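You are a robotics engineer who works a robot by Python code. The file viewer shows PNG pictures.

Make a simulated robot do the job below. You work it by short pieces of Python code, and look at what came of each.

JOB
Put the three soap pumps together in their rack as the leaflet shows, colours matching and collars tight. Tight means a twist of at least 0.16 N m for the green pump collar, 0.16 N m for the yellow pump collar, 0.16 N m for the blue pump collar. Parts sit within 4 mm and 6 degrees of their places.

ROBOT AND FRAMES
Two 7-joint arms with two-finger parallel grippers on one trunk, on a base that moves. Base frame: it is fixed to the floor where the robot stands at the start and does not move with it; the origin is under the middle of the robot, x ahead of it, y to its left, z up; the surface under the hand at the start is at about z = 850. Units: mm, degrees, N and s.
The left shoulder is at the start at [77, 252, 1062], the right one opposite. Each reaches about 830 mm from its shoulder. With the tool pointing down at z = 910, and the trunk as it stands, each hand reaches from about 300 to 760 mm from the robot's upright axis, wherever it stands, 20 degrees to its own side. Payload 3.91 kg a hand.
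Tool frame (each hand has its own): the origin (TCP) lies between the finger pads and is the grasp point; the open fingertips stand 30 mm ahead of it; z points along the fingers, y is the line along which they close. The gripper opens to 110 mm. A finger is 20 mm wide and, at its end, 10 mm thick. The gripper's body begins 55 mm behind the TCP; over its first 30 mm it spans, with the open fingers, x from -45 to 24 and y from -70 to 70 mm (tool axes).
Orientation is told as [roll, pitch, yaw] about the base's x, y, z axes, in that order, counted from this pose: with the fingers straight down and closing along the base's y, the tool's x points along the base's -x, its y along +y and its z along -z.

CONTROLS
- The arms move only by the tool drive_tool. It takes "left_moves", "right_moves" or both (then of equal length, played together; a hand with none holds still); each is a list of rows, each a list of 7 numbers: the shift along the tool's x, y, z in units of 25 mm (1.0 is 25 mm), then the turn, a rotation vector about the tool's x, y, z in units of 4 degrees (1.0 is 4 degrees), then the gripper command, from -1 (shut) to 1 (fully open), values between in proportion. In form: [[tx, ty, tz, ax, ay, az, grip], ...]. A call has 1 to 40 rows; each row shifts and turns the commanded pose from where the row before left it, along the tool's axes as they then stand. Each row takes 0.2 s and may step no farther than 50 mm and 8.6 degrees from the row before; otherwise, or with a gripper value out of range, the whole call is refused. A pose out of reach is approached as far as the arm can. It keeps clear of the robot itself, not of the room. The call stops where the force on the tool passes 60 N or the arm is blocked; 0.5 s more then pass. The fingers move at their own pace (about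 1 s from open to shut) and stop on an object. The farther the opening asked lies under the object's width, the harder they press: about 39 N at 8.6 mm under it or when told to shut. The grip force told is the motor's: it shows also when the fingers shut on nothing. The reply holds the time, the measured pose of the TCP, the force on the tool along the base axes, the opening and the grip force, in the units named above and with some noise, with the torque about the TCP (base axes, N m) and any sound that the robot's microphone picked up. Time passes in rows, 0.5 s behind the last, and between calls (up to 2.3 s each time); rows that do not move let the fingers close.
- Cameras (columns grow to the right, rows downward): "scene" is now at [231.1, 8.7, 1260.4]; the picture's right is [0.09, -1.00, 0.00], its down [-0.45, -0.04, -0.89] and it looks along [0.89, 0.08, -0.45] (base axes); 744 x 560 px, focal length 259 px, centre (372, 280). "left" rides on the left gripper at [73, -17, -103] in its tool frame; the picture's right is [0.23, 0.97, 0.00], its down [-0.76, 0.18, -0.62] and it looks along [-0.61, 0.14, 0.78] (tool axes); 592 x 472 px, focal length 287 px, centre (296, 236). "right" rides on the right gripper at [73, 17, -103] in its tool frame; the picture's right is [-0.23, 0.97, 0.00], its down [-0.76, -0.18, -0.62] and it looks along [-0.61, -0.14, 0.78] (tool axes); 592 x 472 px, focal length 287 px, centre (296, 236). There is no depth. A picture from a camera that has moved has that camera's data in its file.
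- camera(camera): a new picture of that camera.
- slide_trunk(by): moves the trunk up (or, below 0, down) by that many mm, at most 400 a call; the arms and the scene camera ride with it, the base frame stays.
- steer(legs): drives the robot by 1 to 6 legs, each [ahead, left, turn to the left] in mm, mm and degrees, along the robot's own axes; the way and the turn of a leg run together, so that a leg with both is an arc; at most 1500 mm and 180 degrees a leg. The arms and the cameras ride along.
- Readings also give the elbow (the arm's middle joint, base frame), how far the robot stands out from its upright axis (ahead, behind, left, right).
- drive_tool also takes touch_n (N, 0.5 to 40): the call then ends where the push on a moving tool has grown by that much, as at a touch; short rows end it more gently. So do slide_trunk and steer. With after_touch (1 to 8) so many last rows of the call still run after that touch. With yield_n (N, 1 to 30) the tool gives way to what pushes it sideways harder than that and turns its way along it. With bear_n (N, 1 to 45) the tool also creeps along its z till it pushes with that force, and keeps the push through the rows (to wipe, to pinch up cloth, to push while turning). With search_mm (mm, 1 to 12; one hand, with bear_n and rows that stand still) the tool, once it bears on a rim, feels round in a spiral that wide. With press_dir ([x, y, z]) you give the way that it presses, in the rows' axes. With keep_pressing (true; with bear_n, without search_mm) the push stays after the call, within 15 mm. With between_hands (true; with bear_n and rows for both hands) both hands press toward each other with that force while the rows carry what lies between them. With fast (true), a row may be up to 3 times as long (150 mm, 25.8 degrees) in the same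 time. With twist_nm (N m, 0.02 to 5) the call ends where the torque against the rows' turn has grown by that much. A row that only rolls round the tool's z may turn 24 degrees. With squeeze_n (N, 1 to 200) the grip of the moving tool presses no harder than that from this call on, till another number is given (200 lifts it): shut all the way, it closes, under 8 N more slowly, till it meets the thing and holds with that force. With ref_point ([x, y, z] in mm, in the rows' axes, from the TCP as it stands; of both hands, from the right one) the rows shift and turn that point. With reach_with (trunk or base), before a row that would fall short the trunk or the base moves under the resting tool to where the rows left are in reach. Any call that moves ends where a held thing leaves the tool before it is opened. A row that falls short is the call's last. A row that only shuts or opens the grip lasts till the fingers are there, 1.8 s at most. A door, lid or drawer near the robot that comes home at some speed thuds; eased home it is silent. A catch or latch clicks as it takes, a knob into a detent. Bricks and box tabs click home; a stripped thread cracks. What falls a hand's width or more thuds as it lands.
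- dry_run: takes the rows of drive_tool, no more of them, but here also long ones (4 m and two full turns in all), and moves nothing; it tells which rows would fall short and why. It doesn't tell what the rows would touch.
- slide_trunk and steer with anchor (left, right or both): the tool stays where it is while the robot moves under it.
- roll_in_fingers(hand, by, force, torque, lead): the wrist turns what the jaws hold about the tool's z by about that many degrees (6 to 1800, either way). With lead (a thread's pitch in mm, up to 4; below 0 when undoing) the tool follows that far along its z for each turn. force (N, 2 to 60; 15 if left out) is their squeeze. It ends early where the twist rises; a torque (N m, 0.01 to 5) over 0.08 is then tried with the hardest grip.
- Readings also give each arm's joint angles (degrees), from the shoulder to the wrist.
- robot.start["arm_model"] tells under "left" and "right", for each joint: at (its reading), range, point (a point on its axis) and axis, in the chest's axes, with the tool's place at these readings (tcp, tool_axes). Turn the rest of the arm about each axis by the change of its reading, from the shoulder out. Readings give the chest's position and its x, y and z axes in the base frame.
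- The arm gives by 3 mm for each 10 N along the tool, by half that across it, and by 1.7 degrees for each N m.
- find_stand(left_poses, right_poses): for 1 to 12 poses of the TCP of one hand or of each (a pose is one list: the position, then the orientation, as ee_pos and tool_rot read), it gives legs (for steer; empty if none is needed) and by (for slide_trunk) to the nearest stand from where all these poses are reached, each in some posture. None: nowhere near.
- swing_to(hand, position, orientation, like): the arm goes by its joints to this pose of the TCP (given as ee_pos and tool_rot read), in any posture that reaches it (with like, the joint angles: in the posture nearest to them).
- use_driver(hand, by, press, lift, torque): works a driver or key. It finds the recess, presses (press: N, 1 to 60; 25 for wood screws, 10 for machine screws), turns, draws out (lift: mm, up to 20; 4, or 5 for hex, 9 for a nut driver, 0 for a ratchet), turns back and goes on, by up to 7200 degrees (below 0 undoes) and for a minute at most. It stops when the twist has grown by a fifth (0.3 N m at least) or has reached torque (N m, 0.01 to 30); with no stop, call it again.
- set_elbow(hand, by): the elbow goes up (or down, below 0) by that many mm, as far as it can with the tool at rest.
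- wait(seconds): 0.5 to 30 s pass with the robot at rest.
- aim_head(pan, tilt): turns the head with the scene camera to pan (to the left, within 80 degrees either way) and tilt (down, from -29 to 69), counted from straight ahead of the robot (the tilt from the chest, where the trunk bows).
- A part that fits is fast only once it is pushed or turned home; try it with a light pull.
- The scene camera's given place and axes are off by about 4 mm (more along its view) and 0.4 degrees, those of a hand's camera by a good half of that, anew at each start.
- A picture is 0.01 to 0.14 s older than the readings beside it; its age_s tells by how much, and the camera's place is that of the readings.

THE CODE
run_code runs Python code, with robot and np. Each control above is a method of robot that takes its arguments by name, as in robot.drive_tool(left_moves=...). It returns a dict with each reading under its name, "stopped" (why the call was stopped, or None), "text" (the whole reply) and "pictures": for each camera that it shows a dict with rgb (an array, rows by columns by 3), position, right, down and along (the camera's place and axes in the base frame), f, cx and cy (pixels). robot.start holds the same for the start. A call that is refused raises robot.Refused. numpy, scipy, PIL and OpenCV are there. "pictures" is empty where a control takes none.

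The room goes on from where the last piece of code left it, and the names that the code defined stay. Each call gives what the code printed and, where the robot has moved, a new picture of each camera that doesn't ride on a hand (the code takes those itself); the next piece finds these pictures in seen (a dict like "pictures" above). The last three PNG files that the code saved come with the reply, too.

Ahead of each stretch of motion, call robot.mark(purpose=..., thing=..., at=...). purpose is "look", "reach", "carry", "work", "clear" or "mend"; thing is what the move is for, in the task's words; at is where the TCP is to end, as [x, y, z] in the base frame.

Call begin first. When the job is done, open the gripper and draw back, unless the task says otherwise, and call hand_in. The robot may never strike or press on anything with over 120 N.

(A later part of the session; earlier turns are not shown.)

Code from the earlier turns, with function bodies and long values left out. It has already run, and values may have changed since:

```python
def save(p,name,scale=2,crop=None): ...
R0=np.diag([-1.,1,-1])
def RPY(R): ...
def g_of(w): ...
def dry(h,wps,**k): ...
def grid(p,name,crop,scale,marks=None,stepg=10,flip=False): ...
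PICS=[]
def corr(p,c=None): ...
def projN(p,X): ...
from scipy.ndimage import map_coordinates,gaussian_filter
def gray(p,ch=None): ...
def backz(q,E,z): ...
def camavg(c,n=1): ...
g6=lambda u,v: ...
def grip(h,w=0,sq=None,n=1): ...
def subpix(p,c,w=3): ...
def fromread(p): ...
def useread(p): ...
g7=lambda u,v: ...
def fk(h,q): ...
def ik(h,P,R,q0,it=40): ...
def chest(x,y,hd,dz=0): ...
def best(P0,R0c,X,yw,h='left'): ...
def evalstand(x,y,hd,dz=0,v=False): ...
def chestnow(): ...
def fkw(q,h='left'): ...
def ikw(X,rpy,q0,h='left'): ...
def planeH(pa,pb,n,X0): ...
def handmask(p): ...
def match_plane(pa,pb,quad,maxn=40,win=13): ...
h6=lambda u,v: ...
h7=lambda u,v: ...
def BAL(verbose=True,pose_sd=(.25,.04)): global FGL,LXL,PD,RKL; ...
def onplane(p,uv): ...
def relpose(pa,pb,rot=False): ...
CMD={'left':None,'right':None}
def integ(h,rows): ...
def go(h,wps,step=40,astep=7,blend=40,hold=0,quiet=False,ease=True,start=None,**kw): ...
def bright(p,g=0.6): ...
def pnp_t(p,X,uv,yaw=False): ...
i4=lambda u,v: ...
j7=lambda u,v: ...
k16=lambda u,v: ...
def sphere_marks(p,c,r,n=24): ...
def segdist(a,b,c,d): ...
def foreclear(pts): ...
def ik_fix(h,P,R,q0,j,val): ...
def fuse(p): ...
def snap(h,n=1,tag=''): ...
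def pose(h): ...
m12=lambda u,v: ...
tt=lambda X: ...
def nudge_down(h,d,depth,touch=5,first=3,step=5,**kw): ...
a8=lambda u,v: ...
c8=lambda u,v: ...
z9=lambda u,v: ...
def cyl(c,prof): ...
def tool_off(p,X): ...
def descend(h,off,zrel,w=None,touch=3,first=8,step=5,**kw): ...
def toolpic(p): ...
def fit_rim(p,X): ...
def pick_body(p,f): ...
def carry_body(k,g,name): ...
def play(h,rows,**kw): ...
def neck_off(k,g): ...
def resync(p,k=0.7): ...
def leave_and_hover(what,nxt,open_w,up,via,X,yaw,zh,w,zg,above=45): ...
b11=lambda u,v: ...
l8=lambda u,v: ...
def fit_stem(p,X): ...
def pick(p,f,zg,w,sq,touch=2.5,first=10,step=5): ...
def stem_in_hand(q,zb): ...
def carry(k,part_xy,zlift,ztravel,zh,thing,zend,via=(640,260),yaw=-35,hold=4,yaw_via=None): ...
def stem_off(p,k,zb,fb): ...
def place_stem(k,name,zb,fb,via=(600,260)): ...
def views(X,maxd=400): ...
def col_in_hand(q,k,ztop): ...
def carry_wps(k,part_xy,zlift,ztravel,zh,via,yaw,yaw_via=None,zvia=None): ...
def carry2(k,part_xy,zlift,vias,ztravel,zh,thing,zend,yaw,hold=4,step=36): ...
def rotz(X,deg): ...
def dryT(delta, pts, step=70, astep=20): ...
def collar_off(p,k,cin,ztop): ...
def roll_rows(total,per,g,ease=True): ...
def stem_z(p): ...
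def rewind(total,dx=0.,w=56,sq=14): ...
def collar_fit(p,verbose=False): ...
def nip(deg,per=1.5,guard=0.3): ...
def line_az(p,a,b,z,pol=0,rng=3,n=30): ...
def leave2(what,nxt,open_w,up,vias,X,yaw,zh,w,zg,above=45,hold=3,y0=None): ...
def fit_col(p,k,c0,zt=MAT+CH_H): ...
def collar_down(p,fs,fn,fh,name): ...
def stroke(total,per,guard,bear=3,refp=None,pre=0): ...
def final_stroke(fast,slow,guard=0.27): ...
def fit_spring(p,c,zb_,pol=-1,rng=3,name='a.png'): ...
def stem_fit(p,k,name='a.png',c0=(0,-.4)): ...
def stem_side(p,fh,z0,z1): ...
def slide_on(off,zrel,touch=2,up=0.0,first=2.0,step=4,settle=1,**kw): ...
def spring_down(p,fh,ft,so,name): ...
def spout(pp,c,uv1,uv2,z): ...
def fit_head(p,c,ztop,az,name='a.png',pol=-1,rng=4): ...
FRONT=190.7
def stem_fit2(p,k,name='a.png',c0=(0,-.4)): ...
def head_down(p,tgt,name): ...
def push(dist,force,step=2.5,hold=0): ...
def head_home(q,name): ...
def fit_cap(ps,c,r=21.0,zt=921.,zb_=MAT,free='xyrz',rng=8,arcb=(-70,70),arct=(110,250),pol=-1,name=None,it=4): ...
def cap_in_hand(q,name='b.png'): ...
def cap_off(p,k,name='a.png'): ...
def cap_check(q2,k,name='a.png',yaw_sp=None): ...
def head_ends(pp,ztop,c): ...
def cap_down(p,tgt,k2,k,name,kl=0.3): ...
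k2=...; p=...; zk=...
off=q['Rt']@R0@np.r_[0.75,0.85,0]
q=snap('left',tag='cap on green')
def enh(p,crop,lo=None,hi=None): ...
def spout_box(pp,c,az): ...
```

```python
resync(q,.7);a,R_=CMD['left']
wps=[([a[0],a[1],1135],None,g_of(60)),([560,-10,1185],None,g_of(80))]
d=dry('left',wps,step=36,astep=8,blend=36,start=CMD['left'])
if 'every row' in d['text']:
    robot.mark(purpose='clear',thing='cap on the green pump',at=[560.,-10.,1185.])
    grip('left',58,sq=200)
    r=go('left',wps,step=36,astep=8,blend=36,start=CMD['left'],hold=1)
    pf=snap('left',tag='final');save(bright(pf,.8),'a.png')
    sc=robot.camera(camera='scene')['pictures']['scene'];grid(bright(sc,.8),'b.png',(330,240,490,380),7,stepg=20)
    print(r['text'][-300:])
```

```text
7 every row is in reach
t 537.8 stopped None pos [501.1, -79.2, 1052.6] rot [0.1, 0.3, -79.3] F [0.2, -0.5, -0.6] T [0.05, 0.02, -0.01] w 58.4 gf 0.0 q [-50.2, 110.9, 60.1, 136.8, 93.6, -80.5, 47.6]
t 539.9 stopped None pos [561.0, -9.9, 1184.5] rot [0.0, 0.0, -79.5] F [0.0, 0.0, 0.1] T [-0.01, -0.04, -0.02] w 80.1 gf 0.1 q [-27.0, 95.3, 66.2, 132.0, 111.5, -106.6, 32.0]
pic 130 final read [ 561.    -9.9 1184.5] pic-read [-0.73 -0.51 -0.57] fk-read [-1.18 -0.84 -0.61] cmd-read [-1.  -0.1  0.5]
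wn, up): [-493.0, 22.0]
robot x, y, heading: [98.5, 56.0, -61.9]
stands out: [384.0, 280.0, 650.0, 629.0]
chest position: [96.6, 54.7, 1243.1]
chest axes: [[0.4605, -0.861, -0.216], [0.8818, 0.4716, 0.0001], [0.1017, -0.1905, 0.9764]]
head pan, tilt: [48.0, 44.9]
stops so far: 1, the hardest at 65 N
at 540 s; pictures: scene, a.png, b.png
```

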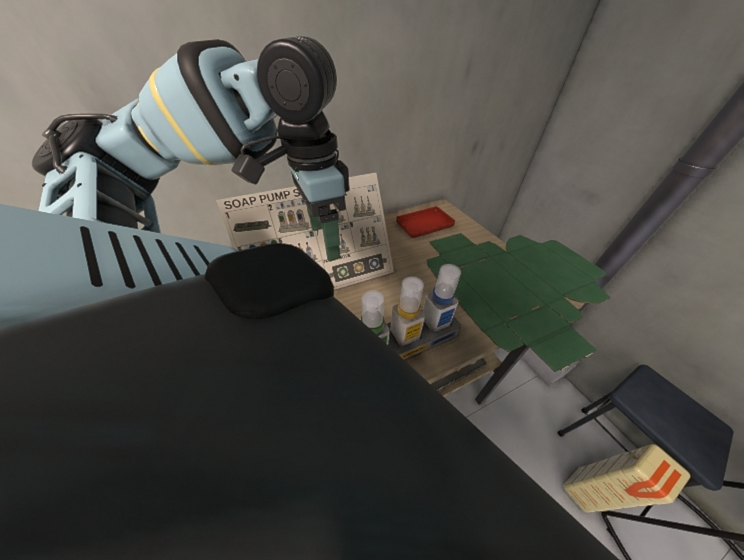

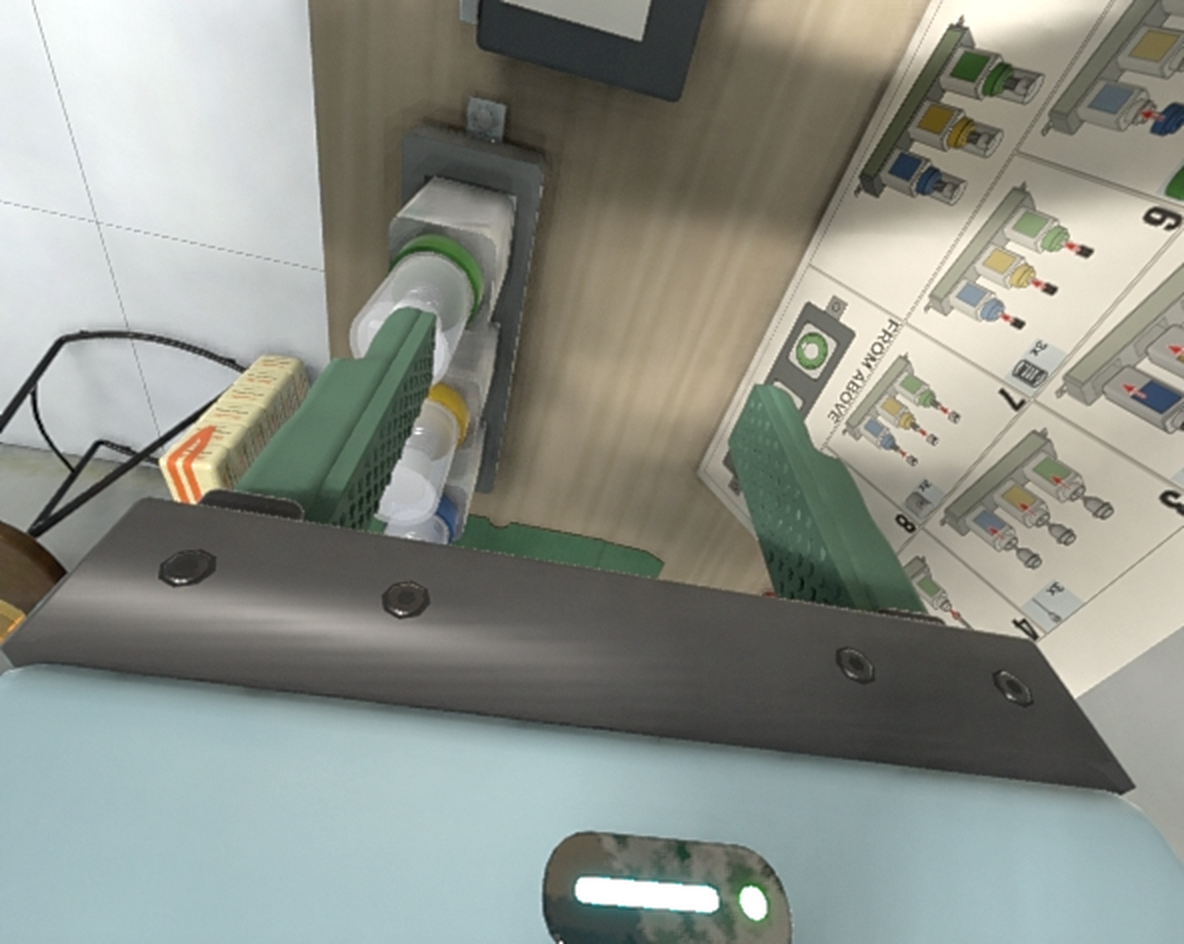

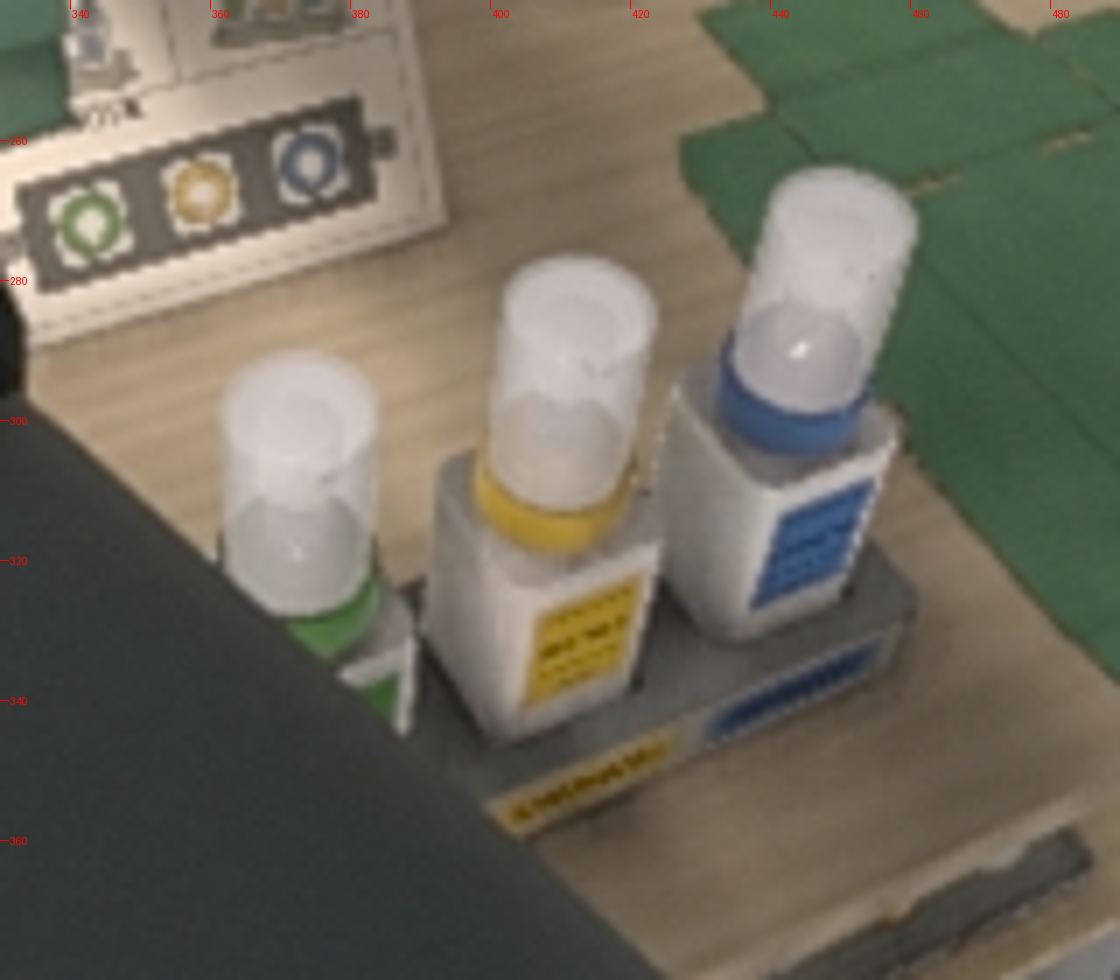

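```python
print('green',line_az(PICS[128],(283,103),(335,115),973)[0],line_az(PICS[85],(275,128),(342,143),973)[0])
print('yellow',line_az(PICS[78],(296,123),(355,161),973)[0])
print('blue',line_az(PICS[120],(282,104),(335,116),973)[0])
```

```text
green 11.590977668143296 11.944745362304957
yellow 10.50504796041659
blue 11.02107114412972
at 540 s; pictures: none, as the robot has not moved
```

Request:
hand_in()

```text
Handed in.
```

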